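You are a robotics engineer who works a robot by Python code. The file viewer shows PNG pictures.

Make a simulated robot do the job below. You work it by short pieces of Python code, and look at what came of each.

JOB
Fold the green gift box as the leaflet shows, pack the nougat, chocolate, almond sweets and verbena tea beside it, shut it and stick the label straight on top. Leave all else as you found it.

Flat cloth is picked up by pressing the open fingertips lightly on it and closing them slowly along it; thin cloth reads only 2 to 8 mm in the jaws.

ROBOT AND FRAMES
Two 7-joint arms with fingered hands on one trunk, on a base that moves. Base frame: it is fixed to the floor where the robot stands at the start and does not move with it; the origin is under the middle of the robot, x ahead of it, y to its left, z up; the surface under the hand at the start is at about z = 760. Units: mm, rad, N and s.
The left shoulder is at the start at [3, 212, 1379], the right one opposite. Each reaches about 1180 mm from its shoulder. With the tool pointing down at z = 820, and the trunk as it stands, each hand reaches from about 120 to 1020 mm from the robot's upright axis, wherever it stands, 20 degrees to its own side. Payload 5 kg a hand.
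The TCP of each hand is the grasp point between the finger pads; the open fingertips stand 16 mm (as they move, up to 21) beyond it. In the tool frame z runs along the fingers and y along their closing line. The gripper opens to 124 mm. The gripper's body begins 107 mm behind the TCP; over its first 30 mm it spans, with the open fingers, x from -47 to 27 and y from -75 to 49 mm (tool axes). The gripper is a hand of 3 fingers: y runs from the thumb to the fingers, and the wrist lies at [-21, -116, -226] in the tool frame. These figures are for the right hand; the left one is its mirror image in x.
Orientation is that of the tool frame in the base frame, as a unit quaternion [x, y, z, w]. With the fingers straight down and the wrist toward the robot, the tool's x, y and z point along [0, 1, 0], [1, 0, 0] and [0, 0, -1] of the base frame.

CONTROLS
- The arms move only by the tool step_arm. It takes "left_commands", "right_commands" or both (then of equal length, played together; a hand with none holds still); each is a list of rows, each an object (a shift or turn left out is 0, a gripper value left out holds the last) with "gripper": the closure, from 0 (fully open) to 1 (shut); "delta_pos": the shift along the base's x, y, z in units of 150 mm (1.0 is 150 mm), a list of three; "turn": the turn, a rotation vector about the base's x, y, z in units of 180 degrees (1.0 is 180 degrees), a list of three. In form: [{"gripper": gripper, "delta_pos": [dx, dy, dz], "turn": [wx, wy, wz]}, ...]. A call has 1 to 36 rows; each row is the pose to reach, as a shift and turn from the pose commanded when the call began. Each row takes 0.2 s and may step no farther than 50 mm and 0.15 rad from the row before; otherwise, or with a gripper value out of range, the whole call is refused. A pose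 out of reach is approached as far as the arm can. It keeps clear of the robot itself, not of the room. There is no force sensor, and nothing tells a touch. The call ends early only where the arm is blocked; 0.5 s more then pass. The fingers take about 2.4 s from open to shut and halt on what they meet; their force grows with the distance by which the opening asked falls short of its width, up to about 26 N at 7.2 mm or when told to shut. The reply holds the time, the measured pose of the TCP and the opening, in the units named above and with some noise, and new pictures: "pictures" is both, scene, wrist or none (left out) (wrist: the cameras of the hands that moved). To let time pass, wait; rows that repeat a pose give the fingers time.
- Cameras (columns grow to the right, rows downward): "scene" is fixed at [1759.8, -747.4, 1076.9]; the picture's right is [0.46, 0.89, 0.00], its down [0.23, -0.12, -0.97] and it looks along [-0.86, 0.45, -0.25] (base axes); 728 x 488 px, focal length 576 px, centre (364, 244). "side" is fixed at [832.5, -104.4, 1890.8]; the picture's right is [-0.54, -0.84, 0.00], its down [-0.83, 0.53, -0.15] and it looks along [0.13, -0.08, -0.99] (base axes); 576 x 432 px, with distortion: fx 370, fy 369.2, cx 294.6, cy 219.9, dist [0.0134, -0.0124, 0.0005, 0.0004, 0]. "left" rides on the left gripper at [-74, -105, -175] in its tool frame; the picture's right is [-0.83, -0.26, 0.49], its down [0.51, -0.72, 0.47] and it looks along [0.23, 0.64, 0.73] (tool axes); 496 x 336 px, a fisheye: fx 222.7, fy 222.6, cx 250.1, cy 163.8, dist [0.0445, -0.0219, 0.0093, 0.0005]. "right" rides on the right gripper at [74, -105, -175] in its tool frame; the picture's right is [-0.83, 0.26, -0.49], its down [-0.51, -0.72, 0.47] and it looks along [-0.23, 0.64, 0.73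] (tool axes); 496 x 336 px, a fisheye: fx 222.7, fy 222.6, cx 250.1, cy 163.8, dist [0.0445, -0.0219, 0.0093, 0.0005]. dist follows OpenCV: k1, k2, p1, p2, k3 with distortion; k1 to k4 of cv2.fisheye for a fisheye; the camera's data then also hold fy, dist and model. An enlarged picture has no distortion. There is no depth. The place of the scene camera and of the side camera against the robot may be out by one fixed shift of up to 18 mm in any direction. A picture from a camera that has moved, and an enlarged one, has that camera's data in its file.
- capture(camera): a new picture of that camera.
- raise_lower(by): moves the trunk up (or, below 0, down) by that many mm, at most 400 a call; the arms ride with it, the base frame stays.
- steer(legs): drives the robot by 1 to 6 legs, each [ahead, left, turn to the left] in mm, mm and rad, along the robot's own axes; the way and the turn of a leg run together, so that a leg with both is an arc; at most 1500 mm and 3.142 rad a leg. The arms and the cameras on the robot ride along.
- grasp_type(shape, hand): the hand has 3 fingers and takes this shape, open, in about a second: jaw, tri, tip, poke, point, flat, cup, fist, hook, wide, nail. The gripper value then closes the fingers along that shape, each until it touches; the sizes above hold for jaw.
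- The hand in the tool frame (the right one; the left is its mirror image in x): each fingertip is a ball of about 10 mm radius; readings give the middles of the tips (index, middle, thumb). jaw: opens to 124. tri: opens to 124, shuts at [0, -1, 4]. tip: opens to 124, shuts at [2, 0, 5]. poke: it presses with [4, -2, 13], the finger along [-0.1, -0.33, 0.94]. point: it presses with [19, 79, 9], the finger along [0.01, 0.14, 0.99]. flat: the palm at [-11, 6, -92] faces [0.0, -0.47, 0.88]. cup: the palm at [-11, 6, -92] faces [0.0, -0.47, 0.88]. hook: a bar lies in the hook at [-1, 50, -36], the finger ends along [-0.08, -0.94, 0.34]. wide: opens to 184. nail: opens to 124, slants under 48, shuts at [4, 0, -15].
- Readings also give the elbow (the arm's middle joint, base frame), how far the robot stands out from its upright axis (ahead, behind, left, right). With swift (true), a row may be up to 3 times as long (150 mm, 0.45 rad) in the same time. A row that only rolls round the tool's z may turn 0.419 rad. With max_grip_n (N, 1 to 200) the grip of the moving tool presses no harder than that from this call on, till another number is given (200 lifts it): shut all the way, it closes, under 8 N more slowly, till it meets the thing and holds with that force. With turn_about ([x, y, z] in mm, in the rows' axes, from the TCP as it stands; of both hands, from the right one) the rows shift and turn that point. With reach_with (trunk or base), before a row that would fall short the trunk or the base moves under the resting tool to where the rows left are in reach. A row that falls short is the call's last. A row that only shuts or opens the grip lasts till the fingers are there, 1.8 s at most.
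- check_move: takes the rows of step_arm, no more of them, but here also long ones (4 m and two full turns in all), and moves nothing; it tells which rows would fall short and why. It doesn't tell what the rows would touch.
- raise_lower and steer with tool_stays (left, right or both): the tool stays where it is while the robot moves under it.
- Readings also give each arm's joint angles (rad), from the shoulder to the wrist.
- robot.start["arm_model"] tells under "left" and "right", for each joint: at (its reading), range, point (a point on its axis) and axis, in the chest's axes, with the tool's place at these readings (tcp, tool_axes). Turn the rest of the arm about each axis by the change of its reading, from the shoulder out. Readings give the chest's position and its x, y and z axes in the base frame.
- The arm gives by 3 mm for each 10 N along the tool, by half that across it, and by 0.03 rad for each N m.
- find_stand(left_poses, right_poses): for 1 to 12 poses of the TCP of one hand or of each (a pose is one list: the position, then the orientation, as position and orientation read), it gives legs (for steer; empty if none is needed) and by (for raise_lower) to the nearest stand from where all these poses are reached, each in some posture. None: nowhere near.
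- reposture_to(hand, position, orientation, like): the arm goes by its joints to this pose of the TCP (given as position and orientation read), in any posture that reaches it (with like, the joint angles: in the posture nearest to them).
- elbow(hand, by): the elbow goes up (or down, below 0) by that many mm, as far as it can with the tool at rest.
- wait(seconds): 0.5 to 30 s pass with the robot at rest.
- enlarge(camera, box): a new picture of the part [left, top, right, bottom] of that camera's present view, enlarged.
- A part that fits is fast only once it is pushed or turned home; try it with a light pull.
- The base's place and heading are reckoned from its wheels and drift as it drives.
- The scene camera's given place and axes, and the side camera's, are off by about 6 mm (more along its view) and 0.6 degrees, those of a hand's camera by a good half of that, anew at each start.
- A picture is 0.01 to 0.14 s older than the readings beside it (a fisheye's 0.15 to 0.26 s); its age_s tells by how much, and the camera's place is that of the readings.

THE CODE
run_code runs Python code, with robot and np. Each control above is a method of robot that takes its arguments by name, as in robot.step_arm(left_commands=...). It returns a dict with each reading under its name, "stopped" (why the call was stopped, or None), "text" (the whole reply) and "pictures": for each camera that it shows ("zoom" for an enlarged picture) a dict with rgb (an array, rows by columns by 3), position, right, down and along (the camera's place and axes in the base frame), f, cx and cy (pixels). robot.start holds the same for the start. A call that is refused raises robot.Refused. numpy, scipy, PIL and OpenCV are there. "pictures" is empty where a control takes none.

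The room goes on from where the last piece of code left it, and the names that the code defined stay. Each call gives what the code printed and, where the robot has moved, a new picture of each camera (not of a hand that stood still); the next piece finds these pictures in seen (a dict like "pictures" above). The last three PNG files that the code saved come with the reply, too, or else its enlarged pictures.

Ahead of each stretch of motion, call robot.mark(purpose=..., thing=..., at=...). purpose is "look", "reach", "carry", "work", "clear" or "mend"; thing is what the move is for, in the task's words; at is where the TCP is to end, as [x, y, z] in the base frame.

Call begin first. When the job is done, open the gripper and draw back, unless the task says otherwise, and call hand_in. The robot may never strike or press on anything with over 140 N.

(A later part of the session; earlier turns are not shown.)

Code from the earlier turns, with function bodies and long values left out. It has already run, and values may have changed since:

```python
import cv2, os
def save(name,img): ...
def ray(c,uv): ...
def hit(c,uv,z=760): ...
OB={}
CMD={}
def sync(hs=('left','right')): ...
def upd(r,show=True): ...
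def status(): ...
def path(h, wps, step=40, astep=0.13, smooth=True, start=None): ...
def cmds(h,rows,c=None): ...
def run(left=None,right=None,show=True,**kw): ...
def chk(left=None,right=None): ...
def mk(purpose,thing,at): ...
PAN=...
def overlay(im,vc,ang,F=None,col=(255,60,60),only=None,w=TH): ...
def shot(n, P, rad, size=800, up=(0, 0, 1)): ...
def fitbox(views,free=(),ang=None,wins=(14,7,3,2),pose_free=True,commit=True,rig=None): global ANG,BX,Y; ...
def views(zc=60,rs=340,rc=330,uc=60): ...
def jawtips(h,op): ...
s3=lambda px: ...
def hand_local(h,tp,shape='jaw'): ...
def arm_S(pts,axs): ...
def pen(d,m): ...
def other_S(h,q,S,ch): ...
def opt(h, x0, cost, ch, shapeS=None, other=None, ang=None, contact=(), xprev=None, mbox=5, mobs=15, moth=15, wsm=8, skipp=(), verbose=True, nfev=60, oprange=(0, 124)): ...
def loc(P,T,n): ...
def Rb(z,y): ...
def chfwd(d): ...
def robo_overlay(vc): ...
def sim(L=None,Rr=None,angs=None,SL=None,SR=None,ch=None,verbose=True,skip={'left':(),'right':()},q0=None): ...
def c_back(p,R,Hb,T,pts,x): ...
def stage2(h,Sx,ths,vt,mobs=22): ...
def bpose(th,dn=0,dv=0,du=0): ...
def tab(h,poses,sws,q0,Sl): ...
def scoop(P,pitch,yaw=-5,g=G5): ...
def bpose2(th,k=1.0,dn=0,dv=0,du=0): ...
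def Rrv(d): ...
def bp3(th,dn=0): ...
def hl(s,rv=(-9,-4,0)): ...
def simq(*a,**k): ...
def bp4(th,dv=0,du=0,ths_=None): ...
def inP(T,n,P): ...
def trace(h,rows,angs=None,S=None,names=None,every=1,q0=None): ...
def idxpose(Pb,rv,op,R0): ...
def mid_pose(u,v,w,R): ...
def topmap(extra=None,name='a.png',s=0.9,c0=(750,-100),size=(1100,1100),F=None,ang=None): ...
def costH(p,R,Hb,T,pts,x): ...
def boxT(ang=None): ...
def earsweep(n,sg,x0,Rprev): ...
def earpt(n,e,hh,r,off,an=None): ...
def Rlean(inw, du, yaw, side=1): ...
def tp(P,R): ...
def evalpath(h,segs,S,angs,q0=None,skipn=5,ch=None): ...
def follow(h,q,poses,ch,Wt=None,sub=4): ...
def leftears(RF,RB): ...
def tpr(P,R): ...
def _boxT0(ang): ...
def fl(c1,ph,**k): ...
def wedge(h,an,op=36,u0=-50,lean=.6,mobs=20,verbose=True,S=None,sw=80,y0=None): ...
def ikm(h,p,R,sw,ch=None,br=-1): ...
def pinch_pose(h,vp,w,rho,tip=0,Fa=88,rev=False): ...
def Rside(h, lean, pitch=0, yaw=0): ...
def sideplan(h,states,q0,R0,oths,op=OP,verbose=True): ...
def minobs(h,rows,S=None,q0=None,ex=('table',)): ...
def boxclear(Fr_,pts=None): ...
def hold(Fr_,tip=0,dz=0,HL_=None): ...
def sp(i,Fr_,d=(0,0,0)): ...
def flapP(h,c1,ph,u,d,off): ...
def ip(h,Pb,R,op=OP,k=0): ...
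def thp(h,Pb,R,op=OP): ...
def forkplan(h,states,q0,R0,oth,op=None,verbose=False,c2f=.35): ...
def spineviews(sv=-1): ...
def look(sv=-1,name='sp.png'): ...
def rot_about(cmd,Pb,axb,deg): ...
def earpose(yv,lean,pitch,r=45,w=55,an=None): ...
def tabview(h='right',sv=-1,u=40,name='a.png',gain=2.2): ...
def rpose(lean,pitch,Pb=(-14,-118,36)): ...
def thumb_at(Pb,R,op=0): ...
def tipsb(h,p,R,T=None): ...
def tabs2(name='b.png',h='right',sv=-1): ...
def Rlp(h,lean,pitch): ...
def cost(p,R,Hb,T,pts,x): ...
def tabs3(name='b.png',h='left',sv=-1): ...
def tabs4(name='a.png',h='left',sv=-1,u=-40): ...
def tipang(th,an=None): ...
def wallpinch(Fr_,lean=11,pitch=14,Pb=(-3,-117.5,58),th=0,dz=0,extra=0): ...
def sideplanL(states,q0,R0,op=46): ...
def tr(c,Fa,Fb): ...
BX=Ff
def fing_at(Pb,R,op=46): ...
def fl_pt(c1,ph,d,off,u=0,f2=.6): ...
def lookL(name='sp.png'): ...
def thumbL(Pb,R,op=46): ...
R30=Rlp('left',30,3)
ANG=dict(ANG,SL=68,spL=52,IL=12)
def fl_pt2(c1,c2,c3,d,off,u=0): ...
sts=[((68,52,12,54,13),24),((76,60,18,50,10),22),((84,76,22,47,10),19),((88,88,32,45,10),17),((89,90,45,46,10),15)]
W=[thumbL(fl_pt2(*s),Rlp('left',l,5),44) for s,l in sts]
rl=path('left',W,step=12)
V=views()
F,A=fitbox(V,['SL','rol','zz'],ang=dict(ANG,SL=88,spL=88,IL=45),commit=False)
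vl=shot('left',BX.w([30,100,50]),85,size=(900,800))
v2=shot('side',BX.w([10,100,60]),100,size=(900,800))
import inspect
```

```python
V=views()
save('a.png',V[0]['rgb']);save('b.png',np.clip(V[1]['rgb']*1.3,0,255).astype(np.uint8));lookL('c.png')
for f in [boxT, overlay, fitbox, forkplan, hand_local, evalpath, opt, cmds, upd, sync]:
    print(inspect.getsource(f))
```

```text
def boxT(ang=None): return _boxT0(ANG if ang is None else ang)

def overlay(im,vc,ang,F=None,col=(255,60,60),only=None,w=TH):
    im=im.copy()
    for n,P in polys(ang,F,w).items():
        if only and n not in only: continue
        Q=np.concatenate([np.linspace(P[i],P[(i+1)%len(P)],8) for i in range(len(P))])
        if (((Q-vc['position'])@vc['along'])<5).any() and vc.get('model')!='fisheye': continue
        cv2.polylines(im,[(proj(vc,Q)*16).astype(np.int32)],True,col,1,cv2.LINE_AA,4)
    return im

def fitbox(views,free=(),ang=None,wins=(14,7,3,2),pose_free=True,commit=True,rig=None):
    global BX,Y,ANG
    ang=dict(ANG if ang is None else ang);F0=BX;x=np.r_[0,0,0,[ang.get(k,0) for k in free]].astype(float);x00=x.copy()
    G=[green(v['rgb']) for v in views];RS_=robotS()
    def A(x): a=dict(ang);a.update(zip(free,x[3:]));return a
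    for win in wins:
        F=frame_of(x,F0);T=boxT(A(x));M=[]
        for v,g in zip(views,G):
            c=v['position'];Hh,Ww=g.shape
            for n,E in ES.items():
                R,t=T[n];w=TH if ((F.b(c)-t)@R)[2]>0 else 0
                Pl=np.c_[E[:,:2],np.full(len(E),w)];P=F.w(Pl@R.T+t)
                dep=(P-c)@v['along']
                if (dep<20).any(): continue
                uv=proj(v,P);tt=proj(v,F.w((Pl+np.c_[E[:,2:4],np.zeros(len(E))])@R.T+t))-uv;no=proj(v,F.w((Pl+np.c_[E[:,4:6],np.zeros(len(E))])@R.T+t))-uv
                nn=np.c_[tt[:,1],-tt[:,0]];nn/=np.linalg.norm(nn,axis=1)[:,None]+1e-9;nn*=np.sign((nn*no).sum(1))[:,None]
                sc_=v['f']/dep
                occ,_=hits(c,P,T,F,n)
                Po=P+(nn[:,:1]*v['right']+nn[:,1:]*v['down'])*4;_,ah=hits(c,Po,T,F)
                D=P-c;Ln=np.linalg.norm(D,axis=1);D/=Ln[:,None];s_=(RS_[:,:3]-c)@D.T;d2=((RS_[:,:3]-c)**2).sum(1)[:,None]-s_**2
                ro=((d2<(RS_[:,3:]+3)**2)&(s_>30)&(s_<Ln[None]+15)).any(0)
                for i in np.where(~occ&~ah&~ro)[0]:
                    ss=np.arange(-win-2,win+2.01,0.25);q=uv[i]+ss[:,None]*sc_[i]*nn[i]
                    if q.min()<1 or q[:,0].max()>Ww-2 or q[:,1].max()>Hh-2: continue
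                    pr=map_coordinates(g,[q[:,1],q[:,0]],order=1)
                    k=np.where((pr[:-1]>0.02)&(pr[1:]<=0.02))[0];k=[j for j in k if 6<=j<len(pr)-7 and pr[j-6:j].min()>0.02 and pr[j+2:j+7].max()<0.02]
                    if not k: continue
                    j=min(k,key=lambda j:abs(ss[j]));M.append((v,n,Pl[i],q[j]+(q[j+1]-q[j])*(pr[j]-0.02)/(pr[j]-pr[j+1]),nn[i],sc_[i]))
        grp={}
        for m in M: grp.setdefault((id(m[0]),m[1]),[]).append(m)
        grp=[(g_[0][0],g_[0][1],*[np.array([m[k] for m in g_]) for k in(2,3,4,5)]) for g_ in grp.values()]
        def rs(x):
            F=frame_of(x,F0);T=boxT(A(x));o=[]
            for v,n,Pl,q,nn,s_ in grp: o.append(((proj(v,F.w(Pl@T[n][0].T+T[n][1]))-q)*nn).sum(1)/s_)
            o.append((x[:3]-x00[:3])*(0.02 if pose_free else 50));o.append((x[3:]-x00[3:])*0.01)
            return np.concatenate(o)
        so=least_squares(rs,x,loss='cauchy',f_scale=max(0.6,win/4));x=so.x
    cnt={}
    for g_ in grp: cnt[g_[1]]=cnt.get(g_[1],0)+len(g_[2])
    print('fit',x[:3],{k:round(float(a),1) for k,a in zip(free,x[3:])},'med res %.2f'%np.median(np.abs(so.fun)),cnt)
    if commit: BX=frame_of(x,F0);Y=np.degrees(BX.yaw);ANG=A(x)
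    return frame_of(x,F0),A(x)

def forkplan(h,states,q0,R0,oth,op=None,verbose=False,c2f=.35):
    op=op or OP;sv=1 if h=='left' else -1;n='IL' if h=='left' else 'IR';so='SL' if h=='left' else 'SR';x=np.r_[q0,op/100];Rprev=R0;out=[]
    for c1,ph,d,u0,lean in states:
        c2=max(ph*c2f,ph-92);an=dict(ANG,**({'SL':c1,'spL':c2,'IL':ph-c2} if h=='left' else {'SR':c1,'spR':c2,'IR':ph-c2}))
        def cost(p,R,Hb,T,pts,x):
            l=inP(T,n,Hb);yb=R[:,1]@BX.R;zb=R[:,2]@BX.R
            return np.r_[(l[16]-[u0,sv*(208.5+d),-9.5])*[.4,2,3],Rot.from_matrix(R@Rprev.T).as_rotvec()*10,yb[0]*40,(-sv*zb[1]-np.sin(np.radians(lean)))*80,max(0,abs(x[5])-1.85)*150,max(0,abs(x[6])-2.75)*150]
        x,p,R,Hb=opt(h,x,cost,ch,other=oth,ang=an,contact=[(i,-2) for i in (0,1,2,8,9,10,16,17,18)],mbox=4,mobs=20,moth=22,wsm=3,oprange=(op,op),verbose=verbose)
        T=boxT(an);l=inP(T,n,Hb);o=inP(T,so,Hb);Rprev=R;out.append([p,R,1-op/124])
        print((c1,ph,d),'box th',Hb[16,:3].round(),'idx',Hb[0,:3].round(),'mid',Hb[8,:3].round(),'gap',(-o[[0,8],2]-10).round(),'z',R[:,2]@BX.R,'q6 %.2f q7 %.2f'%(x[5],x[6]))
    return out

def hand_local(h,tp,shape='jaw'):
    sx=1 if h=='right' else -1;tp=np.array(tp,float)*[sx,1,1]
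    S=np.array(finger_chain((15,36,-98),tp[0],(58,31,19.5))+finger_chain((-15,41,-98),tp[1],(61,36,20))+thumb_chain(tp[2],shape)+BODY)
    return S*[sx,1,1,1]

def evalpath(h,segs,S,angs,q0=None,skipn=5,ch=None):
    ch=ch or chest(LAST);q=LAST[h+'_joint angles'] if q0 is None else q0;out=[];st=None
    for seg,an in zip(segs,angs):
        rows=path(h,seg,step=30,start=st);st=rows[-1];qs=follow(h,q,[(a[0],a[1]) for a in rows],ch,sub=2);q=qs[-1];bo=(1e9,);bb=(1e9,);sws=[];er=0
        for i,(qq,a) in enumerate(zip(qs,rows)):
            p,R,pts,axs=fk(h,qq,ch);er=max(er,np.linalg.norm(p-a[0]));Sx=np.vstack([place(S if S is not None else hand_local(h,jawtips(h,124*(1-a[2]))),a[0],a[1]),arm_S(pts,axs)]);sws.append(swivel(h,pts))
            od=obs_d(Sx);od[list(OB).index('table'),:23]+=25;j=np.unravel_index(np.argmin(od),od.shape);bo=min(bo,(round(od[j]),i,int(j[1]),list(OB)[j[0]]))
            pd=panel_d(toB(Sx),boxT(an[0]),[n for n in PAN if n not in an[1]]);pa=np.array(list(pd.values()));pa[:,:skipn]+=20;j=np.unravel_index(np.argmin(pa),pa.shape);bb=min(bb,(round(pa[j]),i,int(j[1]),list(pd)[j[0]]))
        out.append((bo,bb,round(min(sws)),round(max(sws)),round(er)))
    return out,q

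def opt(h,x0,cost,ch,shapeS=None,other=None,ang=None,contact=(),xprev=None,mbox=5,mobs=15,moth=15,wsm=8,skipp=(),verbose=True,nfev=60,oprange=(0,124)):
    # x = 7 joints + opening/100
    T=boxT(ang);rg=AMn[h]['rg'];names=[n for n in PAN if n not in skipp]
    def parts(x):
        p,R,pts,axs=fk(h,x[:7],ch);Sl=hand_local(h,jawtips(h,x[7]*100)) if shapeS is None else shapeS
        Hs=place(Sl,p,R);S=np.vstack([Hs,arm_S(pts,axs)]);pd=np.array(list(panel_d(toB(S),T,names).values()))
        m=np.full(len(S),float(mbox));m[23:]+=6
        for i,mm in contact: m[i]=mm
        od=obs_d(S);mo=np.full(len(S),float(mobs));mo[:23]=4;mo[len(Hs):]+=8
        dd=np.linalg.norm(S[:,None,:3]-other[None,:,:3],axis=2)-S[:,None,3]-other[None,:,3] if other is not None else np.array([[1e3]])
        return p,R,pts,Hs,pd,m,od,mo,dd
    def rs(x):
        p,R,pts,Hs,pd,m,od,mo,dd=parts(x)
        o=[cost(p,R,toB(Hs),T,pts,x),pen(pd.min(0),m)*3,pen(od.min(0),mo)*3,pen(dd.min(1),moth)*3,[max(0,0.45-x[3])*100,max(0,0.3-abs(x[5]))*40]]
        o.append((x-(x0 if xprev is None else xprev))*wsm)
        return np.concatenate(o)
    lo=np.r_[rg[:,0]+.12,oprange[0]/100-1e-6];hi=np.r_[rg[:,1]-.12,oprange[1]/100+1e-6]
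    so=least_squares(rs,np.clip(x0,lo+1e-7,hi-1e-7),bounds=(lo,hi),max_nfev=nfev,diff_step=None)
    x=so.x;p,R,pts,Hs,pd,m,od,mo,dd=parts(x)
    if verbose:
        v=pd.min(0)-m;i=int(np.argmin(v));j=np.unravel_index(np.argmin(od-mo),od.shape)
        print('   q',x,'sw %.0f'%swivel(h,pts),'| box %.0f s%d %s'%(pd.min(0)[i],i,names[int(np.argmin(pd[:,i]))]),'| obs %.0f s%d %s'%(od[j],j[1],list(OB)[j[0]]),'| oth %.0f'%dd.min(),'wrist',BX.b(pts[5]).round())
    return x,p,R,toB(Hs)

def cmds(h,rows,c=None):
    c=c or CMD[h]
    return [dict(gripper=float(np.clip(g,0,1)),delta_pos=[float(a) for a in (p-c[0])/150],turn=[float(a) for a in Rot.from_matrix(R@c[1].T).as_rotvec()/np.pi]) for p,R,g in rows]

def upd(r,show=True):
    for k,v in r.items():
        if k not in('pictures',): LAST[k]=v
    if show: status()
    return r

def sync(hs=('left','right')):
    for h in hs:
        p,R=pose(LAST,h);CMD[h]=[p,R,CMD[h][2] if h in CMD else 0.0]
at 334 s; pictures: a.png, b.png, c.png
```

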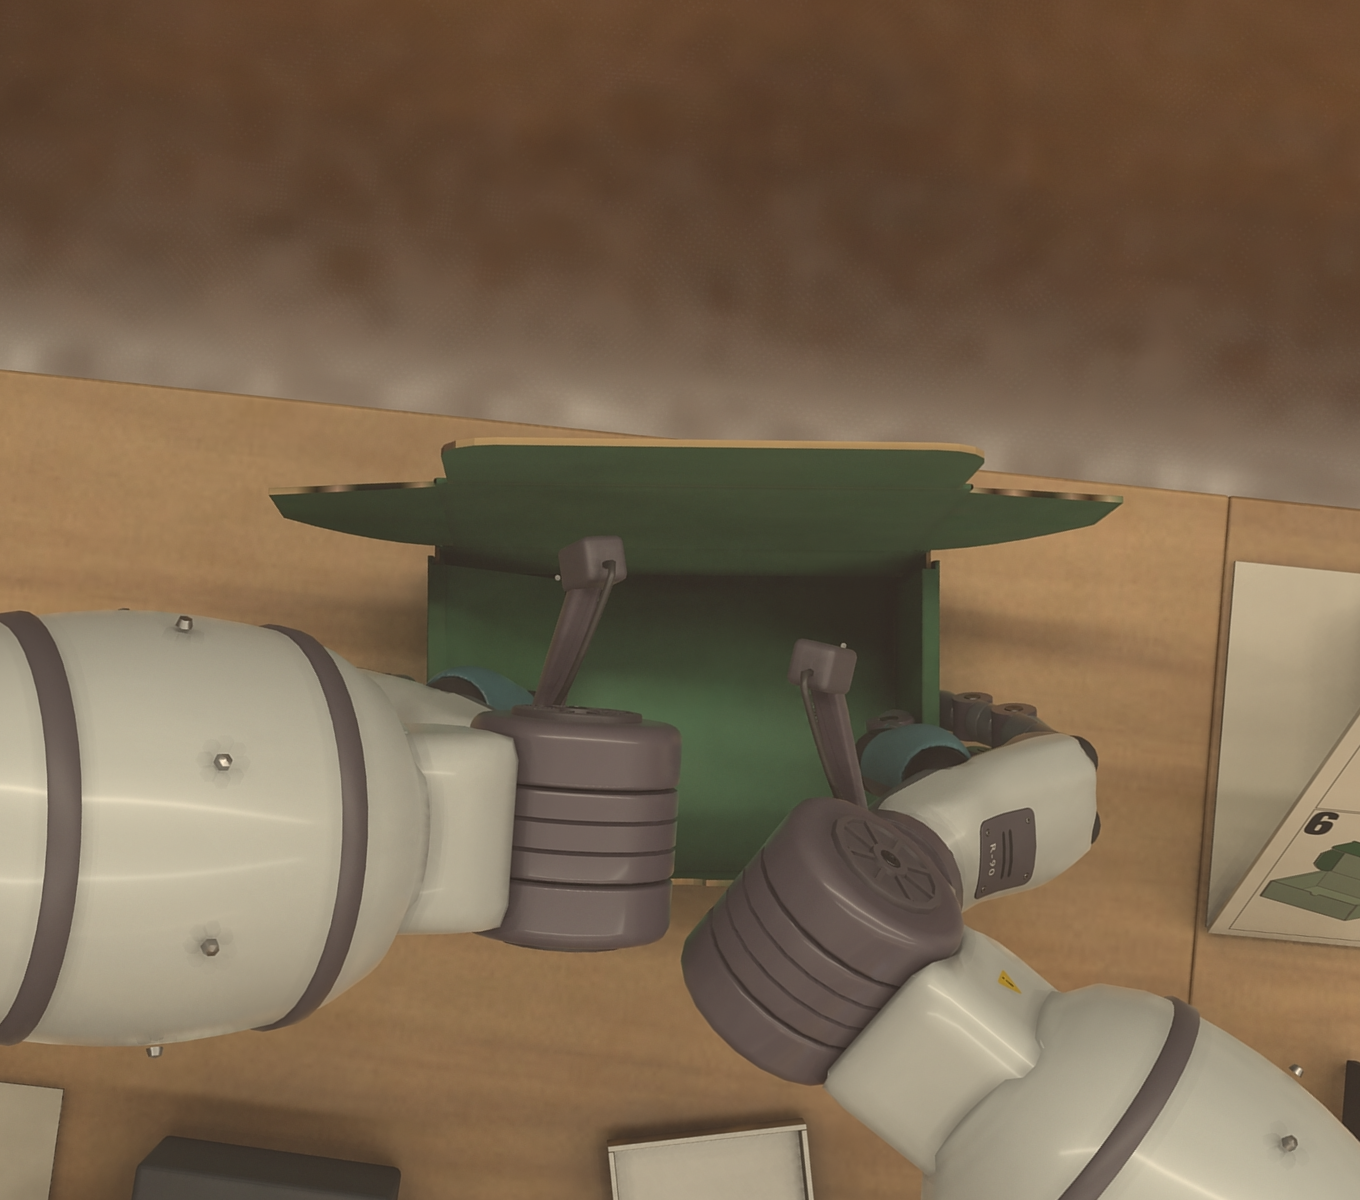

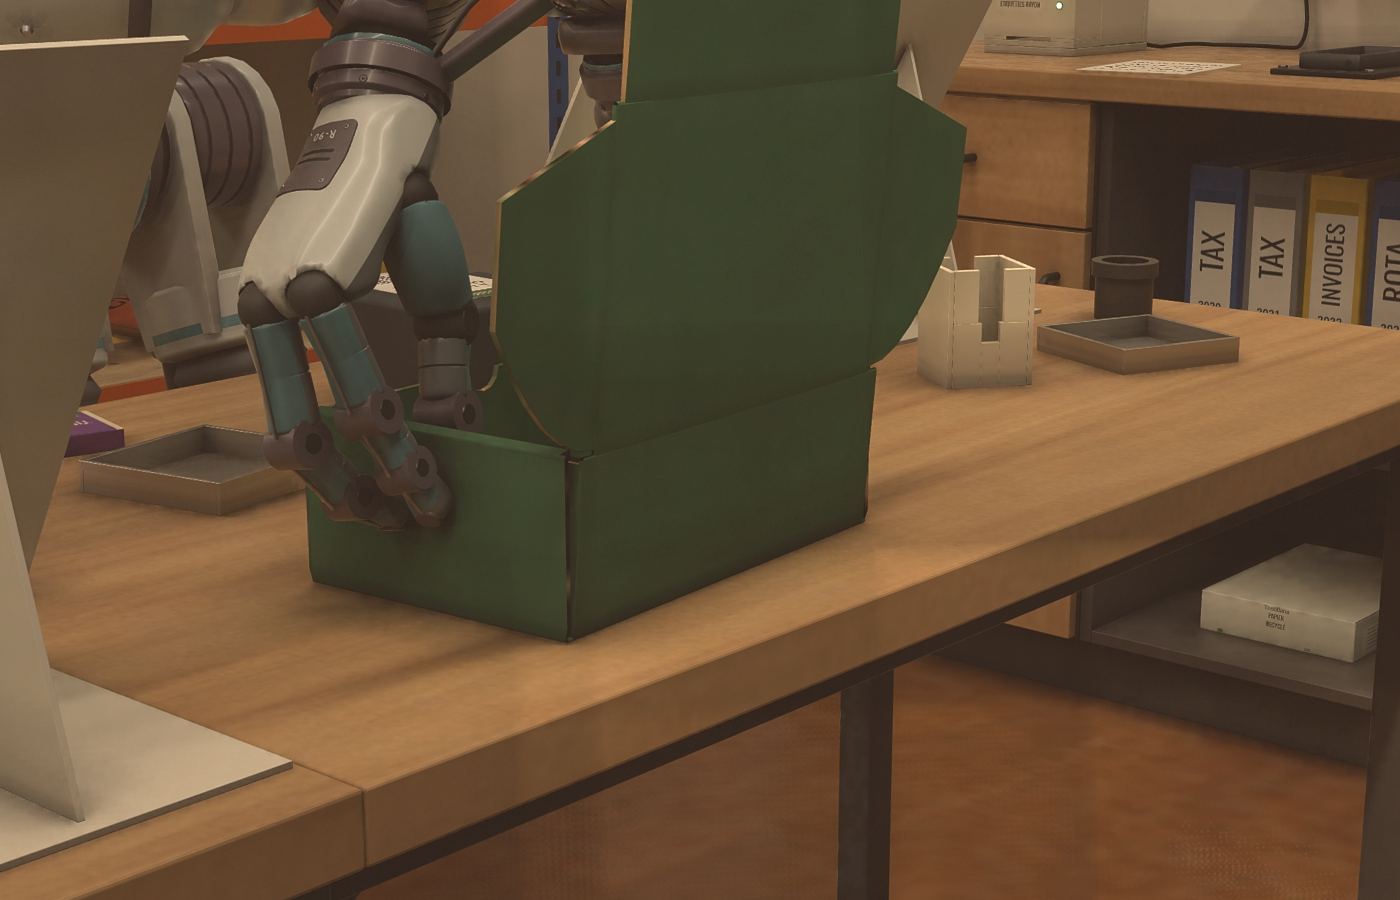

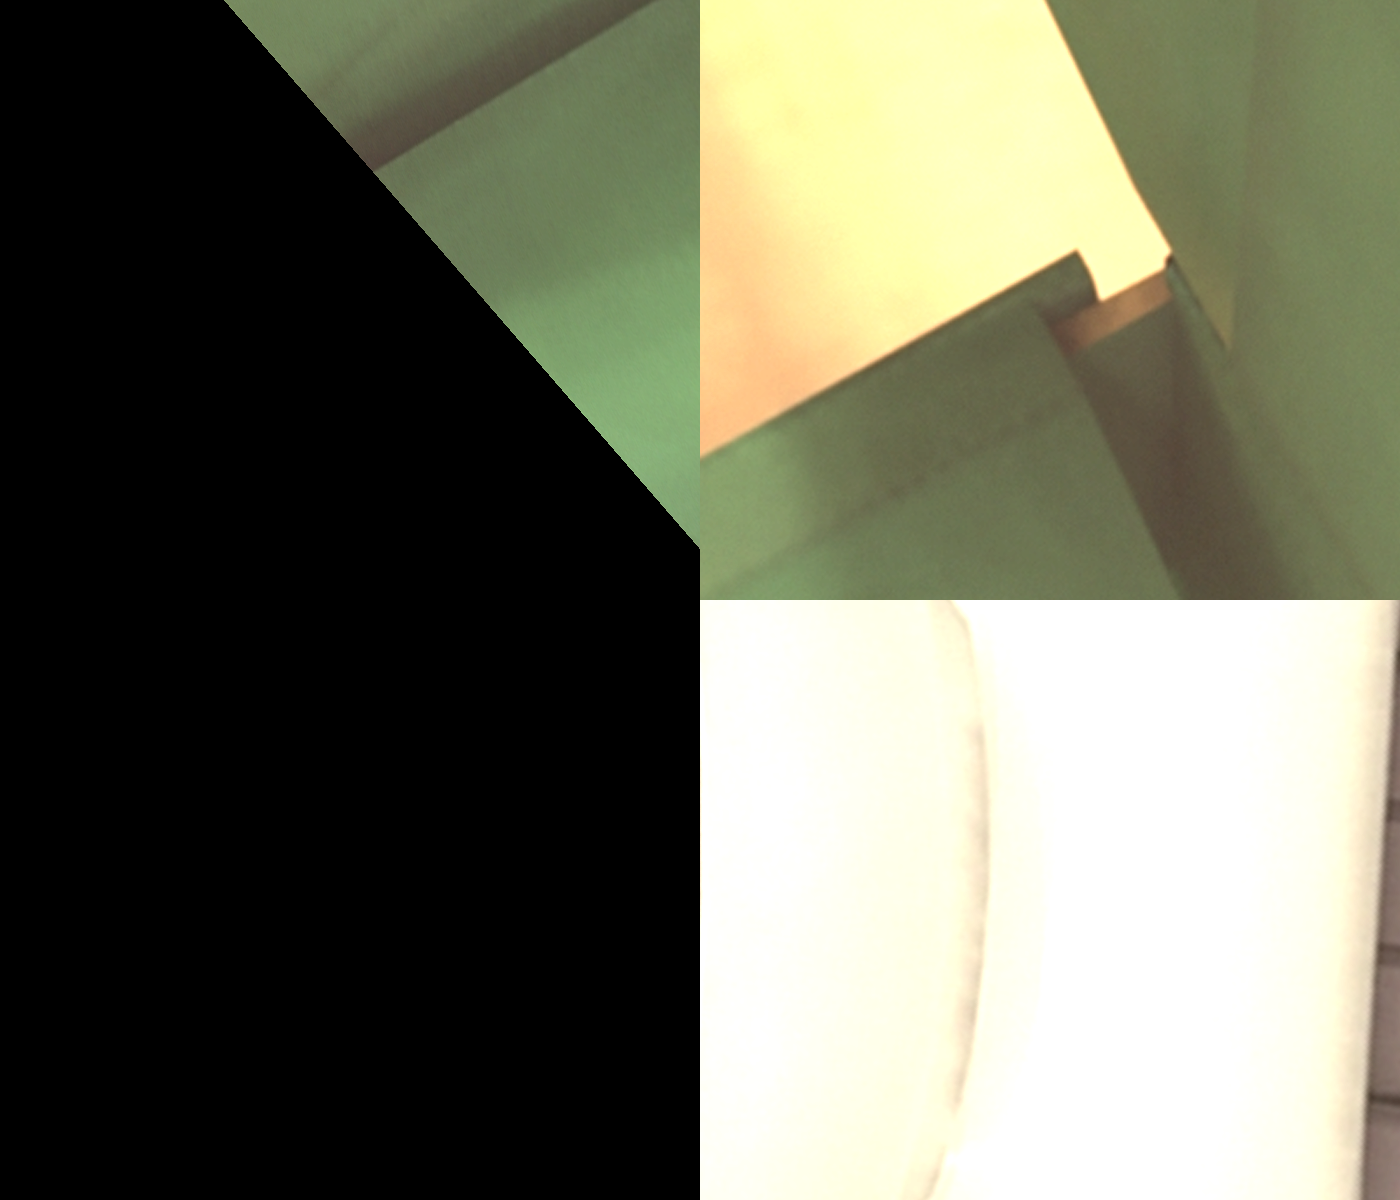

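```python
for s in [(89,90,45,49),(89,90,60,49),(90,90,73,49),(90,90,82,49),(90,90,90,49)]:
    print(s,fl_pt2(*s,9.5).round(1))
W=[]
for s,op,ln in [((89,90,60,49),30,14),((90,90,73,49),19,13)]:
    w=thumbL(fl_pt2(*s,9.5),Rlp('left',ln,5),op);W.append(w);print(BX.b(w[0]).round(1),tipsb('left',w[0],w[1],jawtips('left',op)).round(1).tolist())
L=path('left',W,step=8)
print(len(L))
sim(L,None,angs=dict(ANG,SL=90,spL=90,IL=75))
T=boxT(dict(ANG,SL=90,spL=90,IL=90))
for n in ['SL','spL','IL']: print(n,PAN[n] if isinstance(PAN,dict) else '',T[n][1])
```

```text
(89, 90, 45, 49) [ 0.  73.6 56.7]
(89, 90, 60, 49) [ 0.  81.9 46.5]
(90, 90, 73, 49) [ 0.  90.3 39.2]
(90, 90, 82, 49) [ 0.  97.4 35.8]
(90, 90, 90, 49) [  0.  104.2  33.9]
[  0.3 106.9  43.4] [[9.2, 129.6, 33.9], [-14.7, 129.9, 31.1], [-0.0, 81.9, 46.5]]
[  0.1 110.   37.7] [[8.9, 127.5, 29.8], [-15.0, 127.8, 27.1], [0.0, 90.3, 39.2]]
3
left obs (37, 2, 8, 'table') box (-5, 2, 0, 'SL') ikerr 0.0 lim 0.46 |q6|min 1.43 sw end 108 q [ 1.51  0.17 -2.11  1.57 -1.85  1.44  0.07]
right obs (50, 0, 8, 'table') box (-5, 0, 0, 'SR') ikerr 0.0 lim 0.30 |q6|min 1.71 sw end 73 q [ 0.75  0.83 -1.15  1.89  0.46 -1.71  2.57]
between -11 at 2 of 3
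SL ('base', (0, 121), (1, 0), [(-77.5, 121), (-77.5, 202.5), (77.5, 202.5), (77.5, 121)]) [   0.    122.35 -119.65]
spL ('SL', (0, 202.5), (1, 0), [(-74, 202.5), (-74, 208.5), (74, 208.5), (74, 202.5)]) [  0.  323.5  84.2]
IL ('spL', (0, 208.5), (1, 0), [(-73.7, 208.5), (-70.6, 287.5), (-54, 287.5), (-53, 290.5), (-28, 290.5), (-27, 287.5), (27, 287.5), (28, 290.5), (53, 290.5), (54, 287.5), (70.6, 287.5), (73.7, 208.5)]) [  0.   113.65 291.35]
at 334 s; pictures: none, as the robot has not moved
```

```python
print(OB)
v=shot('side',np.array([720,-740,775.]),170,size=(1300,1300));save('a.png',v['rgb']);VG1=v
v=shot('scene',np.array([720,-740,775.]),170,size=(1400,900));save('b.png',v['rgb']);VG2=v
v=robot.capture(camera='side')['pictures']['side'];save('c.png',cv2.resize(v['rgb'],None,fx=2.4,fy=2.4,interpolation=cv2.INTER_CUBIC))
```

```text
{'lstand': (array([451.24, 260.03, 892.15]), array([204.84, 147.78,   4.  ]), array([[-0.2 ,  0.43,  0.88],
       [ 0.98,  0.09,  0.18],
       [ 0.  ,  0.9 , -0.44]])), 'lfin1': (array([502.49, 148.66, 829.3 ]), array([70.,  3., 70.]), array([[ 0.98, -0.2 ,  0.  ],
       [ 0.2 ,  0.98,  0.  ],
       [ 0.  ,  0.  ,  1.  ]])), 'lfin2': (array([453.93, 393.55, 829.3 ]), array([70.,  3., 70.]), array([[ 0.98, -0.2 ,  0.  ],
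       [ 0.2 ,  0.98,  0.  ],
       [ 0.  ,  0.  ,  1.  ]])), 'leaflet': (array([ 976.83, -634.03,  891.65]), array([210.43, 150.63,   4.  ]), array([[ 0.23,  0.46, -0.86],
       [-0.97,  0.11, -0.2 ],
       [ 0.  ,  0.88,  0.48]])), 'disp': (array([550.92, -41.23, 798.3 ]), array([68., 65., 39.]), array([[ 0.98, -0.18,  0.  ],
       [ 0.18,  0.98,  0.  ],
       [ 0.  ,  0.  ,  1.  ]])), 'lcup': (array([667.18, 284.04, 798.3 ]), array([34., 34., 39.]), array([[ 0.92,  0.39,  0.  ],
       [-0.39,  0.92,  0.  ],
       [ 0.  ,  0.  ,  1.  ]])), 'rcup': (array([ 760.84, -444.75,  798.3 ]), array([34., 34., 39.]), array([[ 1., -0.,  0.],
       [ 0.,  1.,  0.],
       [ 0.,  0.,  1.]])), 'tray': (array([ 633.4 , -251.04,  770.3 ]), array([50., 50., 11.]), array([[ 0.91, -0.41,  0.  ],
       [ 0.41,  0.91,  0.  ],
       [ 0.  ,  0.  ,  1.  ]])), 'knob': (array([ 625.82, -436.06,  779.3 ]), array([50., 50., 20.]), array([[ 0.58, -0.81,  0.  ],
       [ 0.81,  0.58,  0.  ],
       [ 0.  ,  0.  ,  1.  ]])), 'div': (array([ 676.11, -567.95,  804.3 ]), array([148.,  14.,  45.]), array([[ 0.98, -0.22,  0.  ],
       [ 0.22,  0.98,  0.  ],
       [ 0.  ,  0.  ,  1.  ]])), 'tube': (array([ 882.66, -807.48,  794.3 ]), array([26., 26., 35.]), array([[ 1., -0.,  0.],
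       [ 0.,  1.,  0.],
       [ 0.,  0.,  1.]])), 'press': (array([  845.15, -1025.56,   849.3 ]), array([100., 130.,  90.]), array([[ 0.98, -0.22,  0.  ],
       [ 0.22,  0.98,  0.  ],
       [ 0.  ,  0.  ,  1.  ]])), 'ltray': (array([676.89, 414.06, 771.3 ]), array([50., 50., 12.]), array([[ 0.99,  0.15,  0.  ],
       [-0.15,  0.99,  0.  ],
       [ 0.  ,  0.  ,  1.  ]])), 'table': (array([ 744.35, -336.6 ,  739.3 ]), array([ 307., 1200.,   20.]), array([[ 0.97, -0.23,  0.  ],
       [ 0.23,  0.97,  0.  ],
       [ 0.  ,  0.  ,  1.  ]]))}
at 334 s; pictures: a.png, b.png, c.png
```

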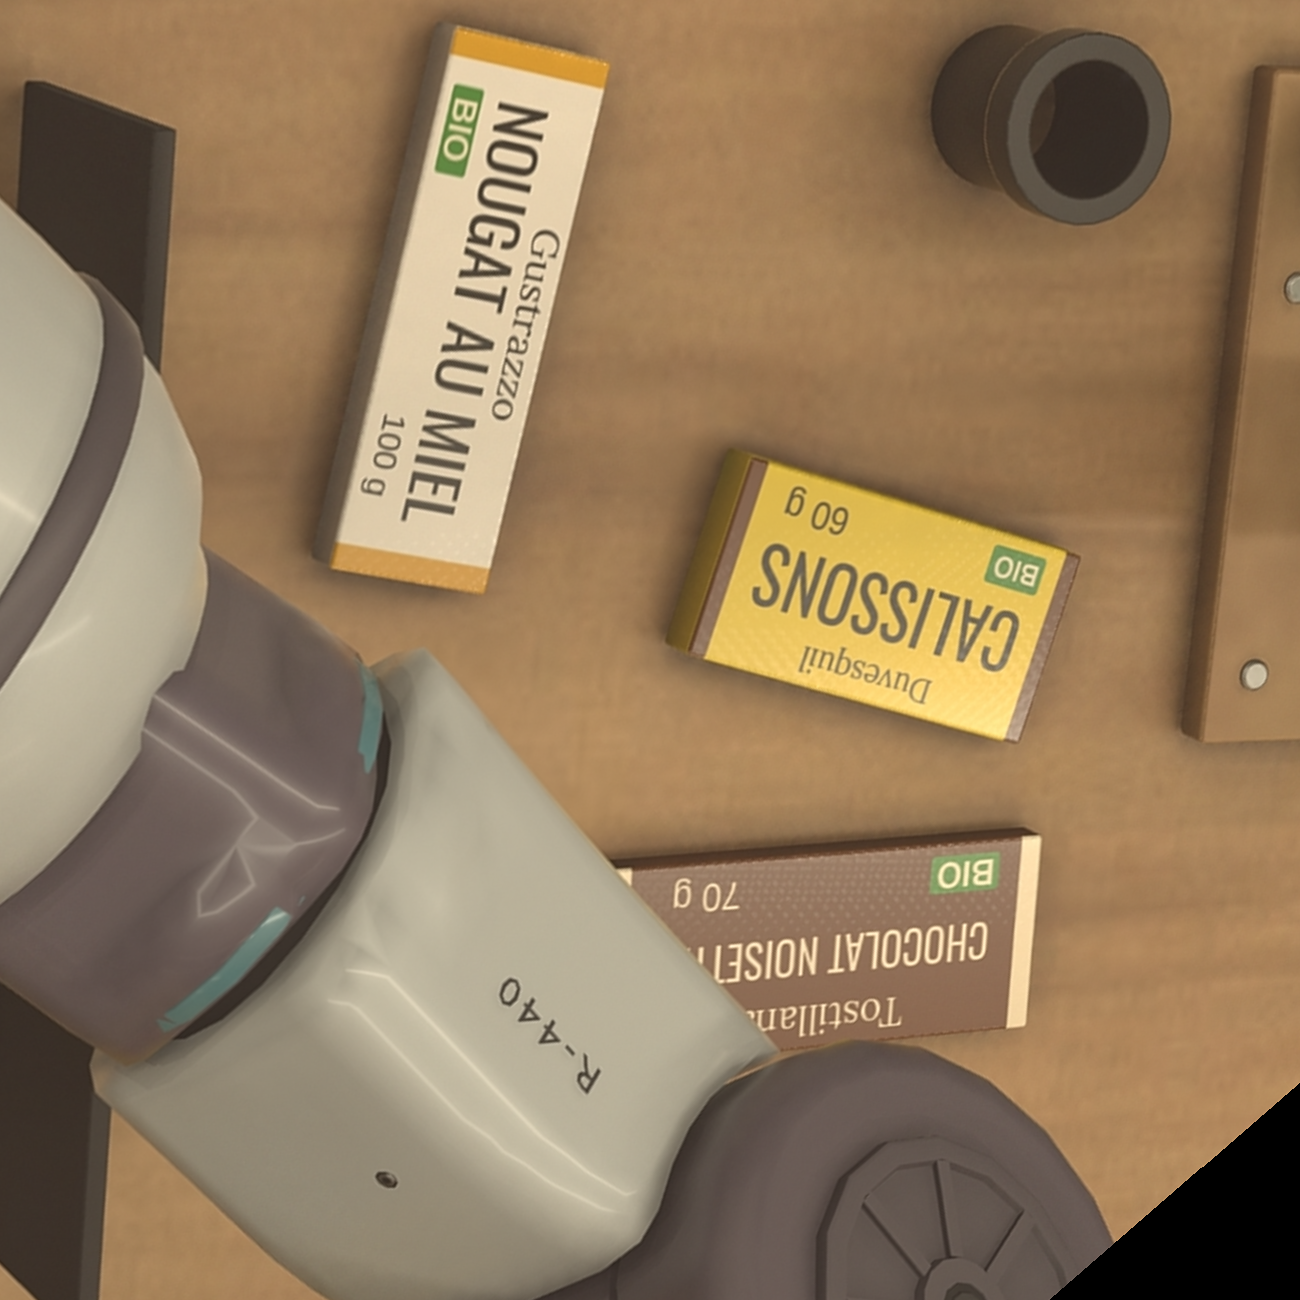

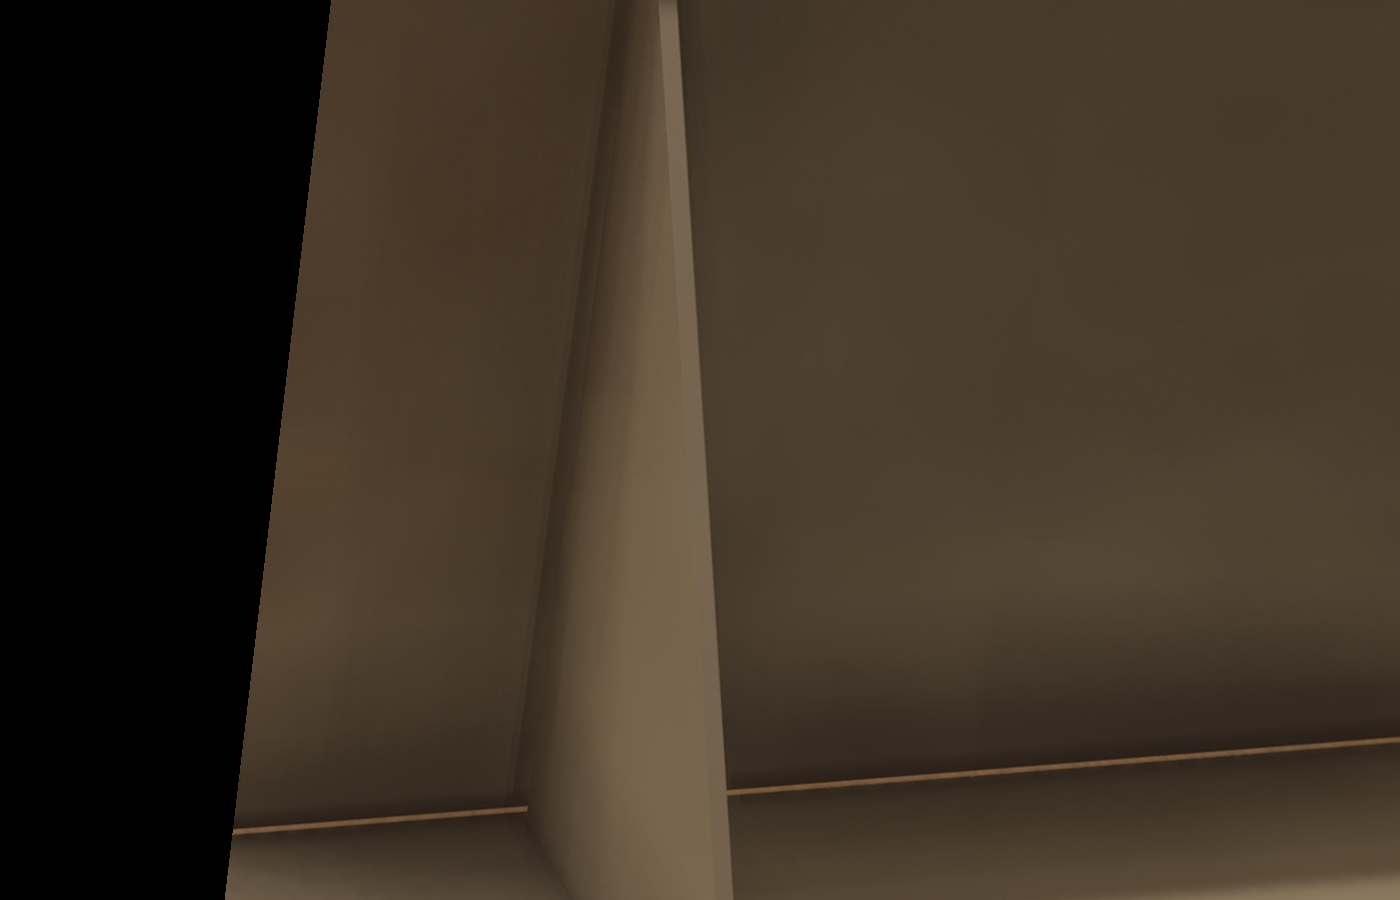

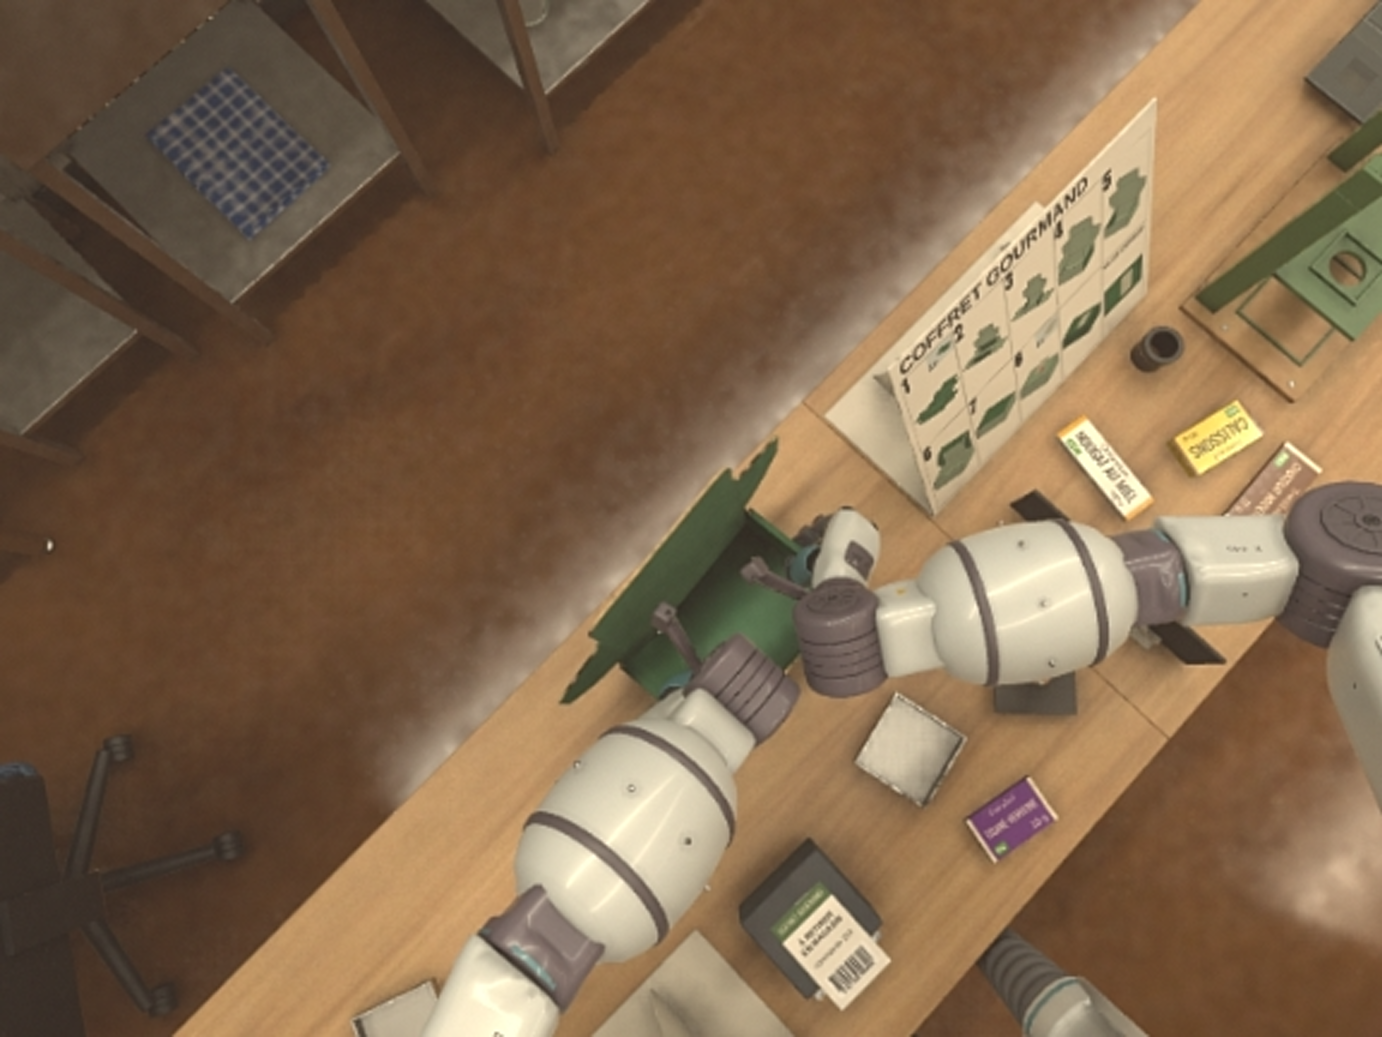

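```python
def hgt(v,top,bot):
    B=hit(v,bot,759.3);d=ray(v,top);c=v['position'];s=((B-c)[:2]@d[:2])/(d[:2]@d[:2]);return (c+d*s)[2]-759.3
print('nougat h',hgt(VG1,(455,27),(442,24)),hgt(VG1,(330,568),(313,557)))
print('cal h',hgt(VG1,(752,459),(731,449)),hgt(VG1,(692,653),(668,643)))
print('choc h',hgt(VG1,(1041,836),(1029,828)))
def rect(v,cs,h):
    P=np.array([hit(v,c,759.3+h) for c in cs]);e=np.roll(P,-1,0)-P;print(P.mean(0).round(1),np.linalg.norm(e,axis=1).round(1),np.degrees(np.arctan2(e[:,1],e[:,0])).round(1));return P
rect(VG1,[(455,27),(609,64),(486,594),(330,568)],14);rect(VG1,[(752,459),(1080,556),(1019,742),(692,653)],15)
v=shot('side',np.array([498,-312,770.]),70,size=(900,900));VT=v
v2=shot('scene',np.array([498,-312,770.]),70,size=(900,900));VT2=v2
save('a.png',np.hstack([v['rgb'],v2['rgb']]))
save('b.png',np.hstack([shot('side',np.array([785,-668,770.]),80,size=(900,900))['rgb'],shot('side',np.array([742,-800,770.]),80,size=(900,900))['rgb']]))
```

```text
nougat h 7.654254259582785 11.360672428418184
cal h 12.02091538900845 13.378265970406801
choc h 6.832315941901925
[ 791.9 -662.6  773.3] [ 44.4 138.8  44.9 139.1] [ -86.8 -176.1   93.7    3.7]
[ 747.1 -807.2  774.3] [108.5  53.6 107.8  53.4] [-91.3 178.8  88.5  -0.5]
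at 334 s; pictures: a.png, b.png
```

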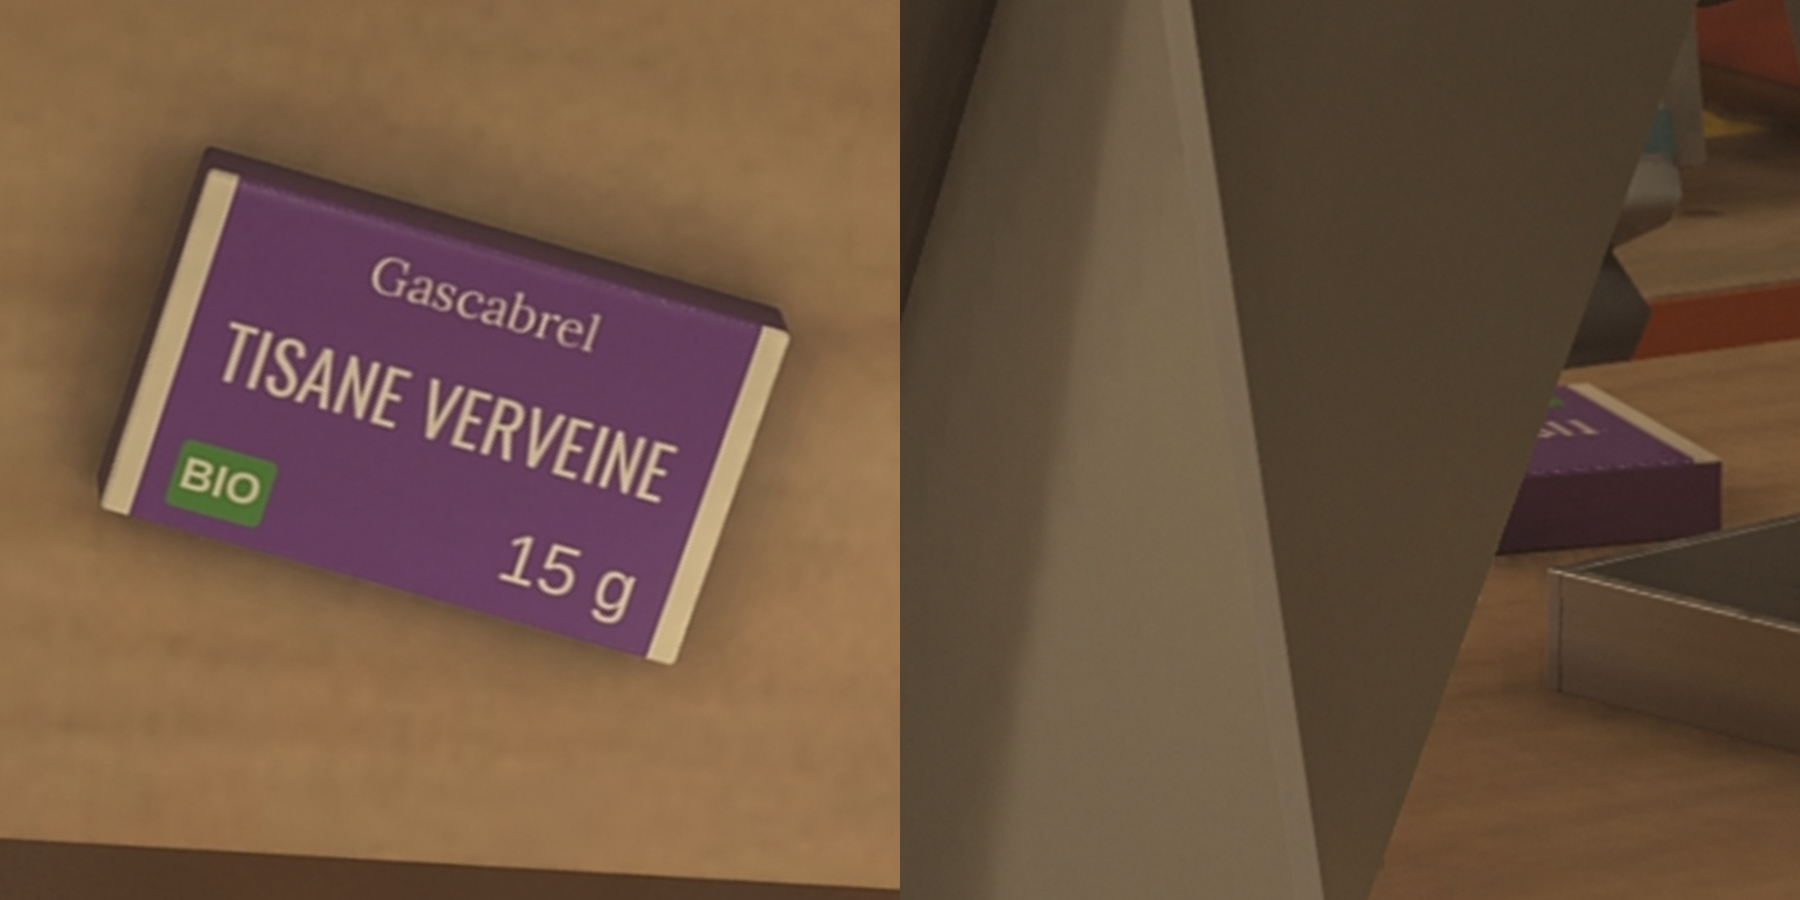

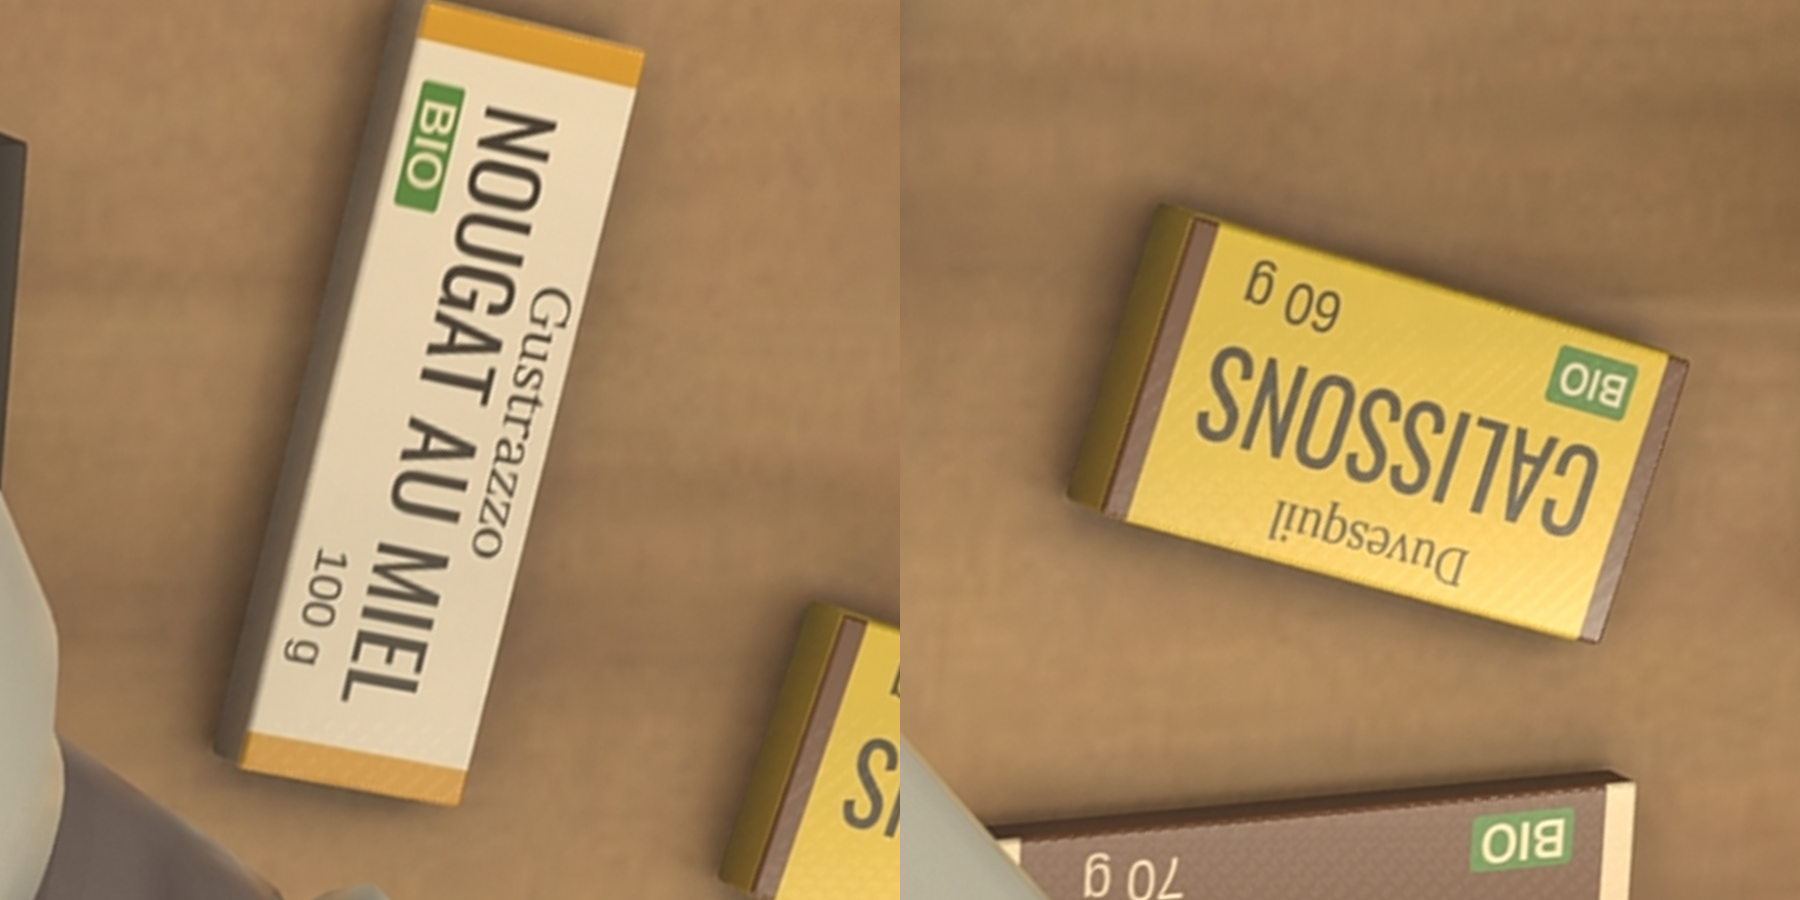

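```python
p0,R0,_=CMD['right'];print(BX.b(p0))
g64=1-66/124
r1=[BX.w(BX.b(p0)+[0,0,7]),R0,g64]
r2=[BX.w([-25,-128,115]),R0,g64]
r3=[BX.w([-80,-175,170]),Rlp('right',5,14),g64]
Rr=path('right',[r1],step=30)+path('right',[r2,r3],start=r1,step=35)
n1=len(path('right',[r1],step=30));print(n1,len(Rr))
W=[]
for s,op,ln in [((89,90,60,49),30,14),((90,90,73,49),19,10)]:
    W.append(thumbL(fl_pt2(*s,9.5),Rlp('left',ln,5),op))
L=[CMD['left']]*(n1)+path('left',W,step=4)
print(len(L))
sim(L,Rr,angs=dict(ANG,SL=90,spL=90,IL=75),skip={'left':(0,1,2,8,9,10,16,17,18),'right':(0,1,2,8,9,10,16,17,18)})
chk(L,Rr)
```

```text
[  -7.79 -116.47   52.83]
7 12
12
left obs (39, 11, 8, 'table') box (18, 11, 3, 'SL') ikerr 0.0 lim 0.45 |q6|min 1.43 sw end 108 q [ 1.51  0.14 -2.11  1.54 -1.83  1.48  0.07]
right obs (52, 0, 8, 'table') box (13, 0, 19, 'IR') ikerr 0.0 lim 0.14 |q6|min 1.71 sw end 79 q [ 0.78  1.06 -1.1   2.21  0.53 -1.87  2.54]
between -4 at 6 of 12
check: every row is in reach
left fingertips at the last pose, as now bent (base frame): [[835.0, -16.0, 787.0], [813.0, -23.0, 785.0], [846.0, -80.0, 799.0]]
right fingertips at the last pose, as now bent (base frame): [[868.0, -351.0, 927.0], [844.0, -361.0, 919.0], [849.0, -333.0, 930.0]]
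at 334 s; pictures: scene, side
```

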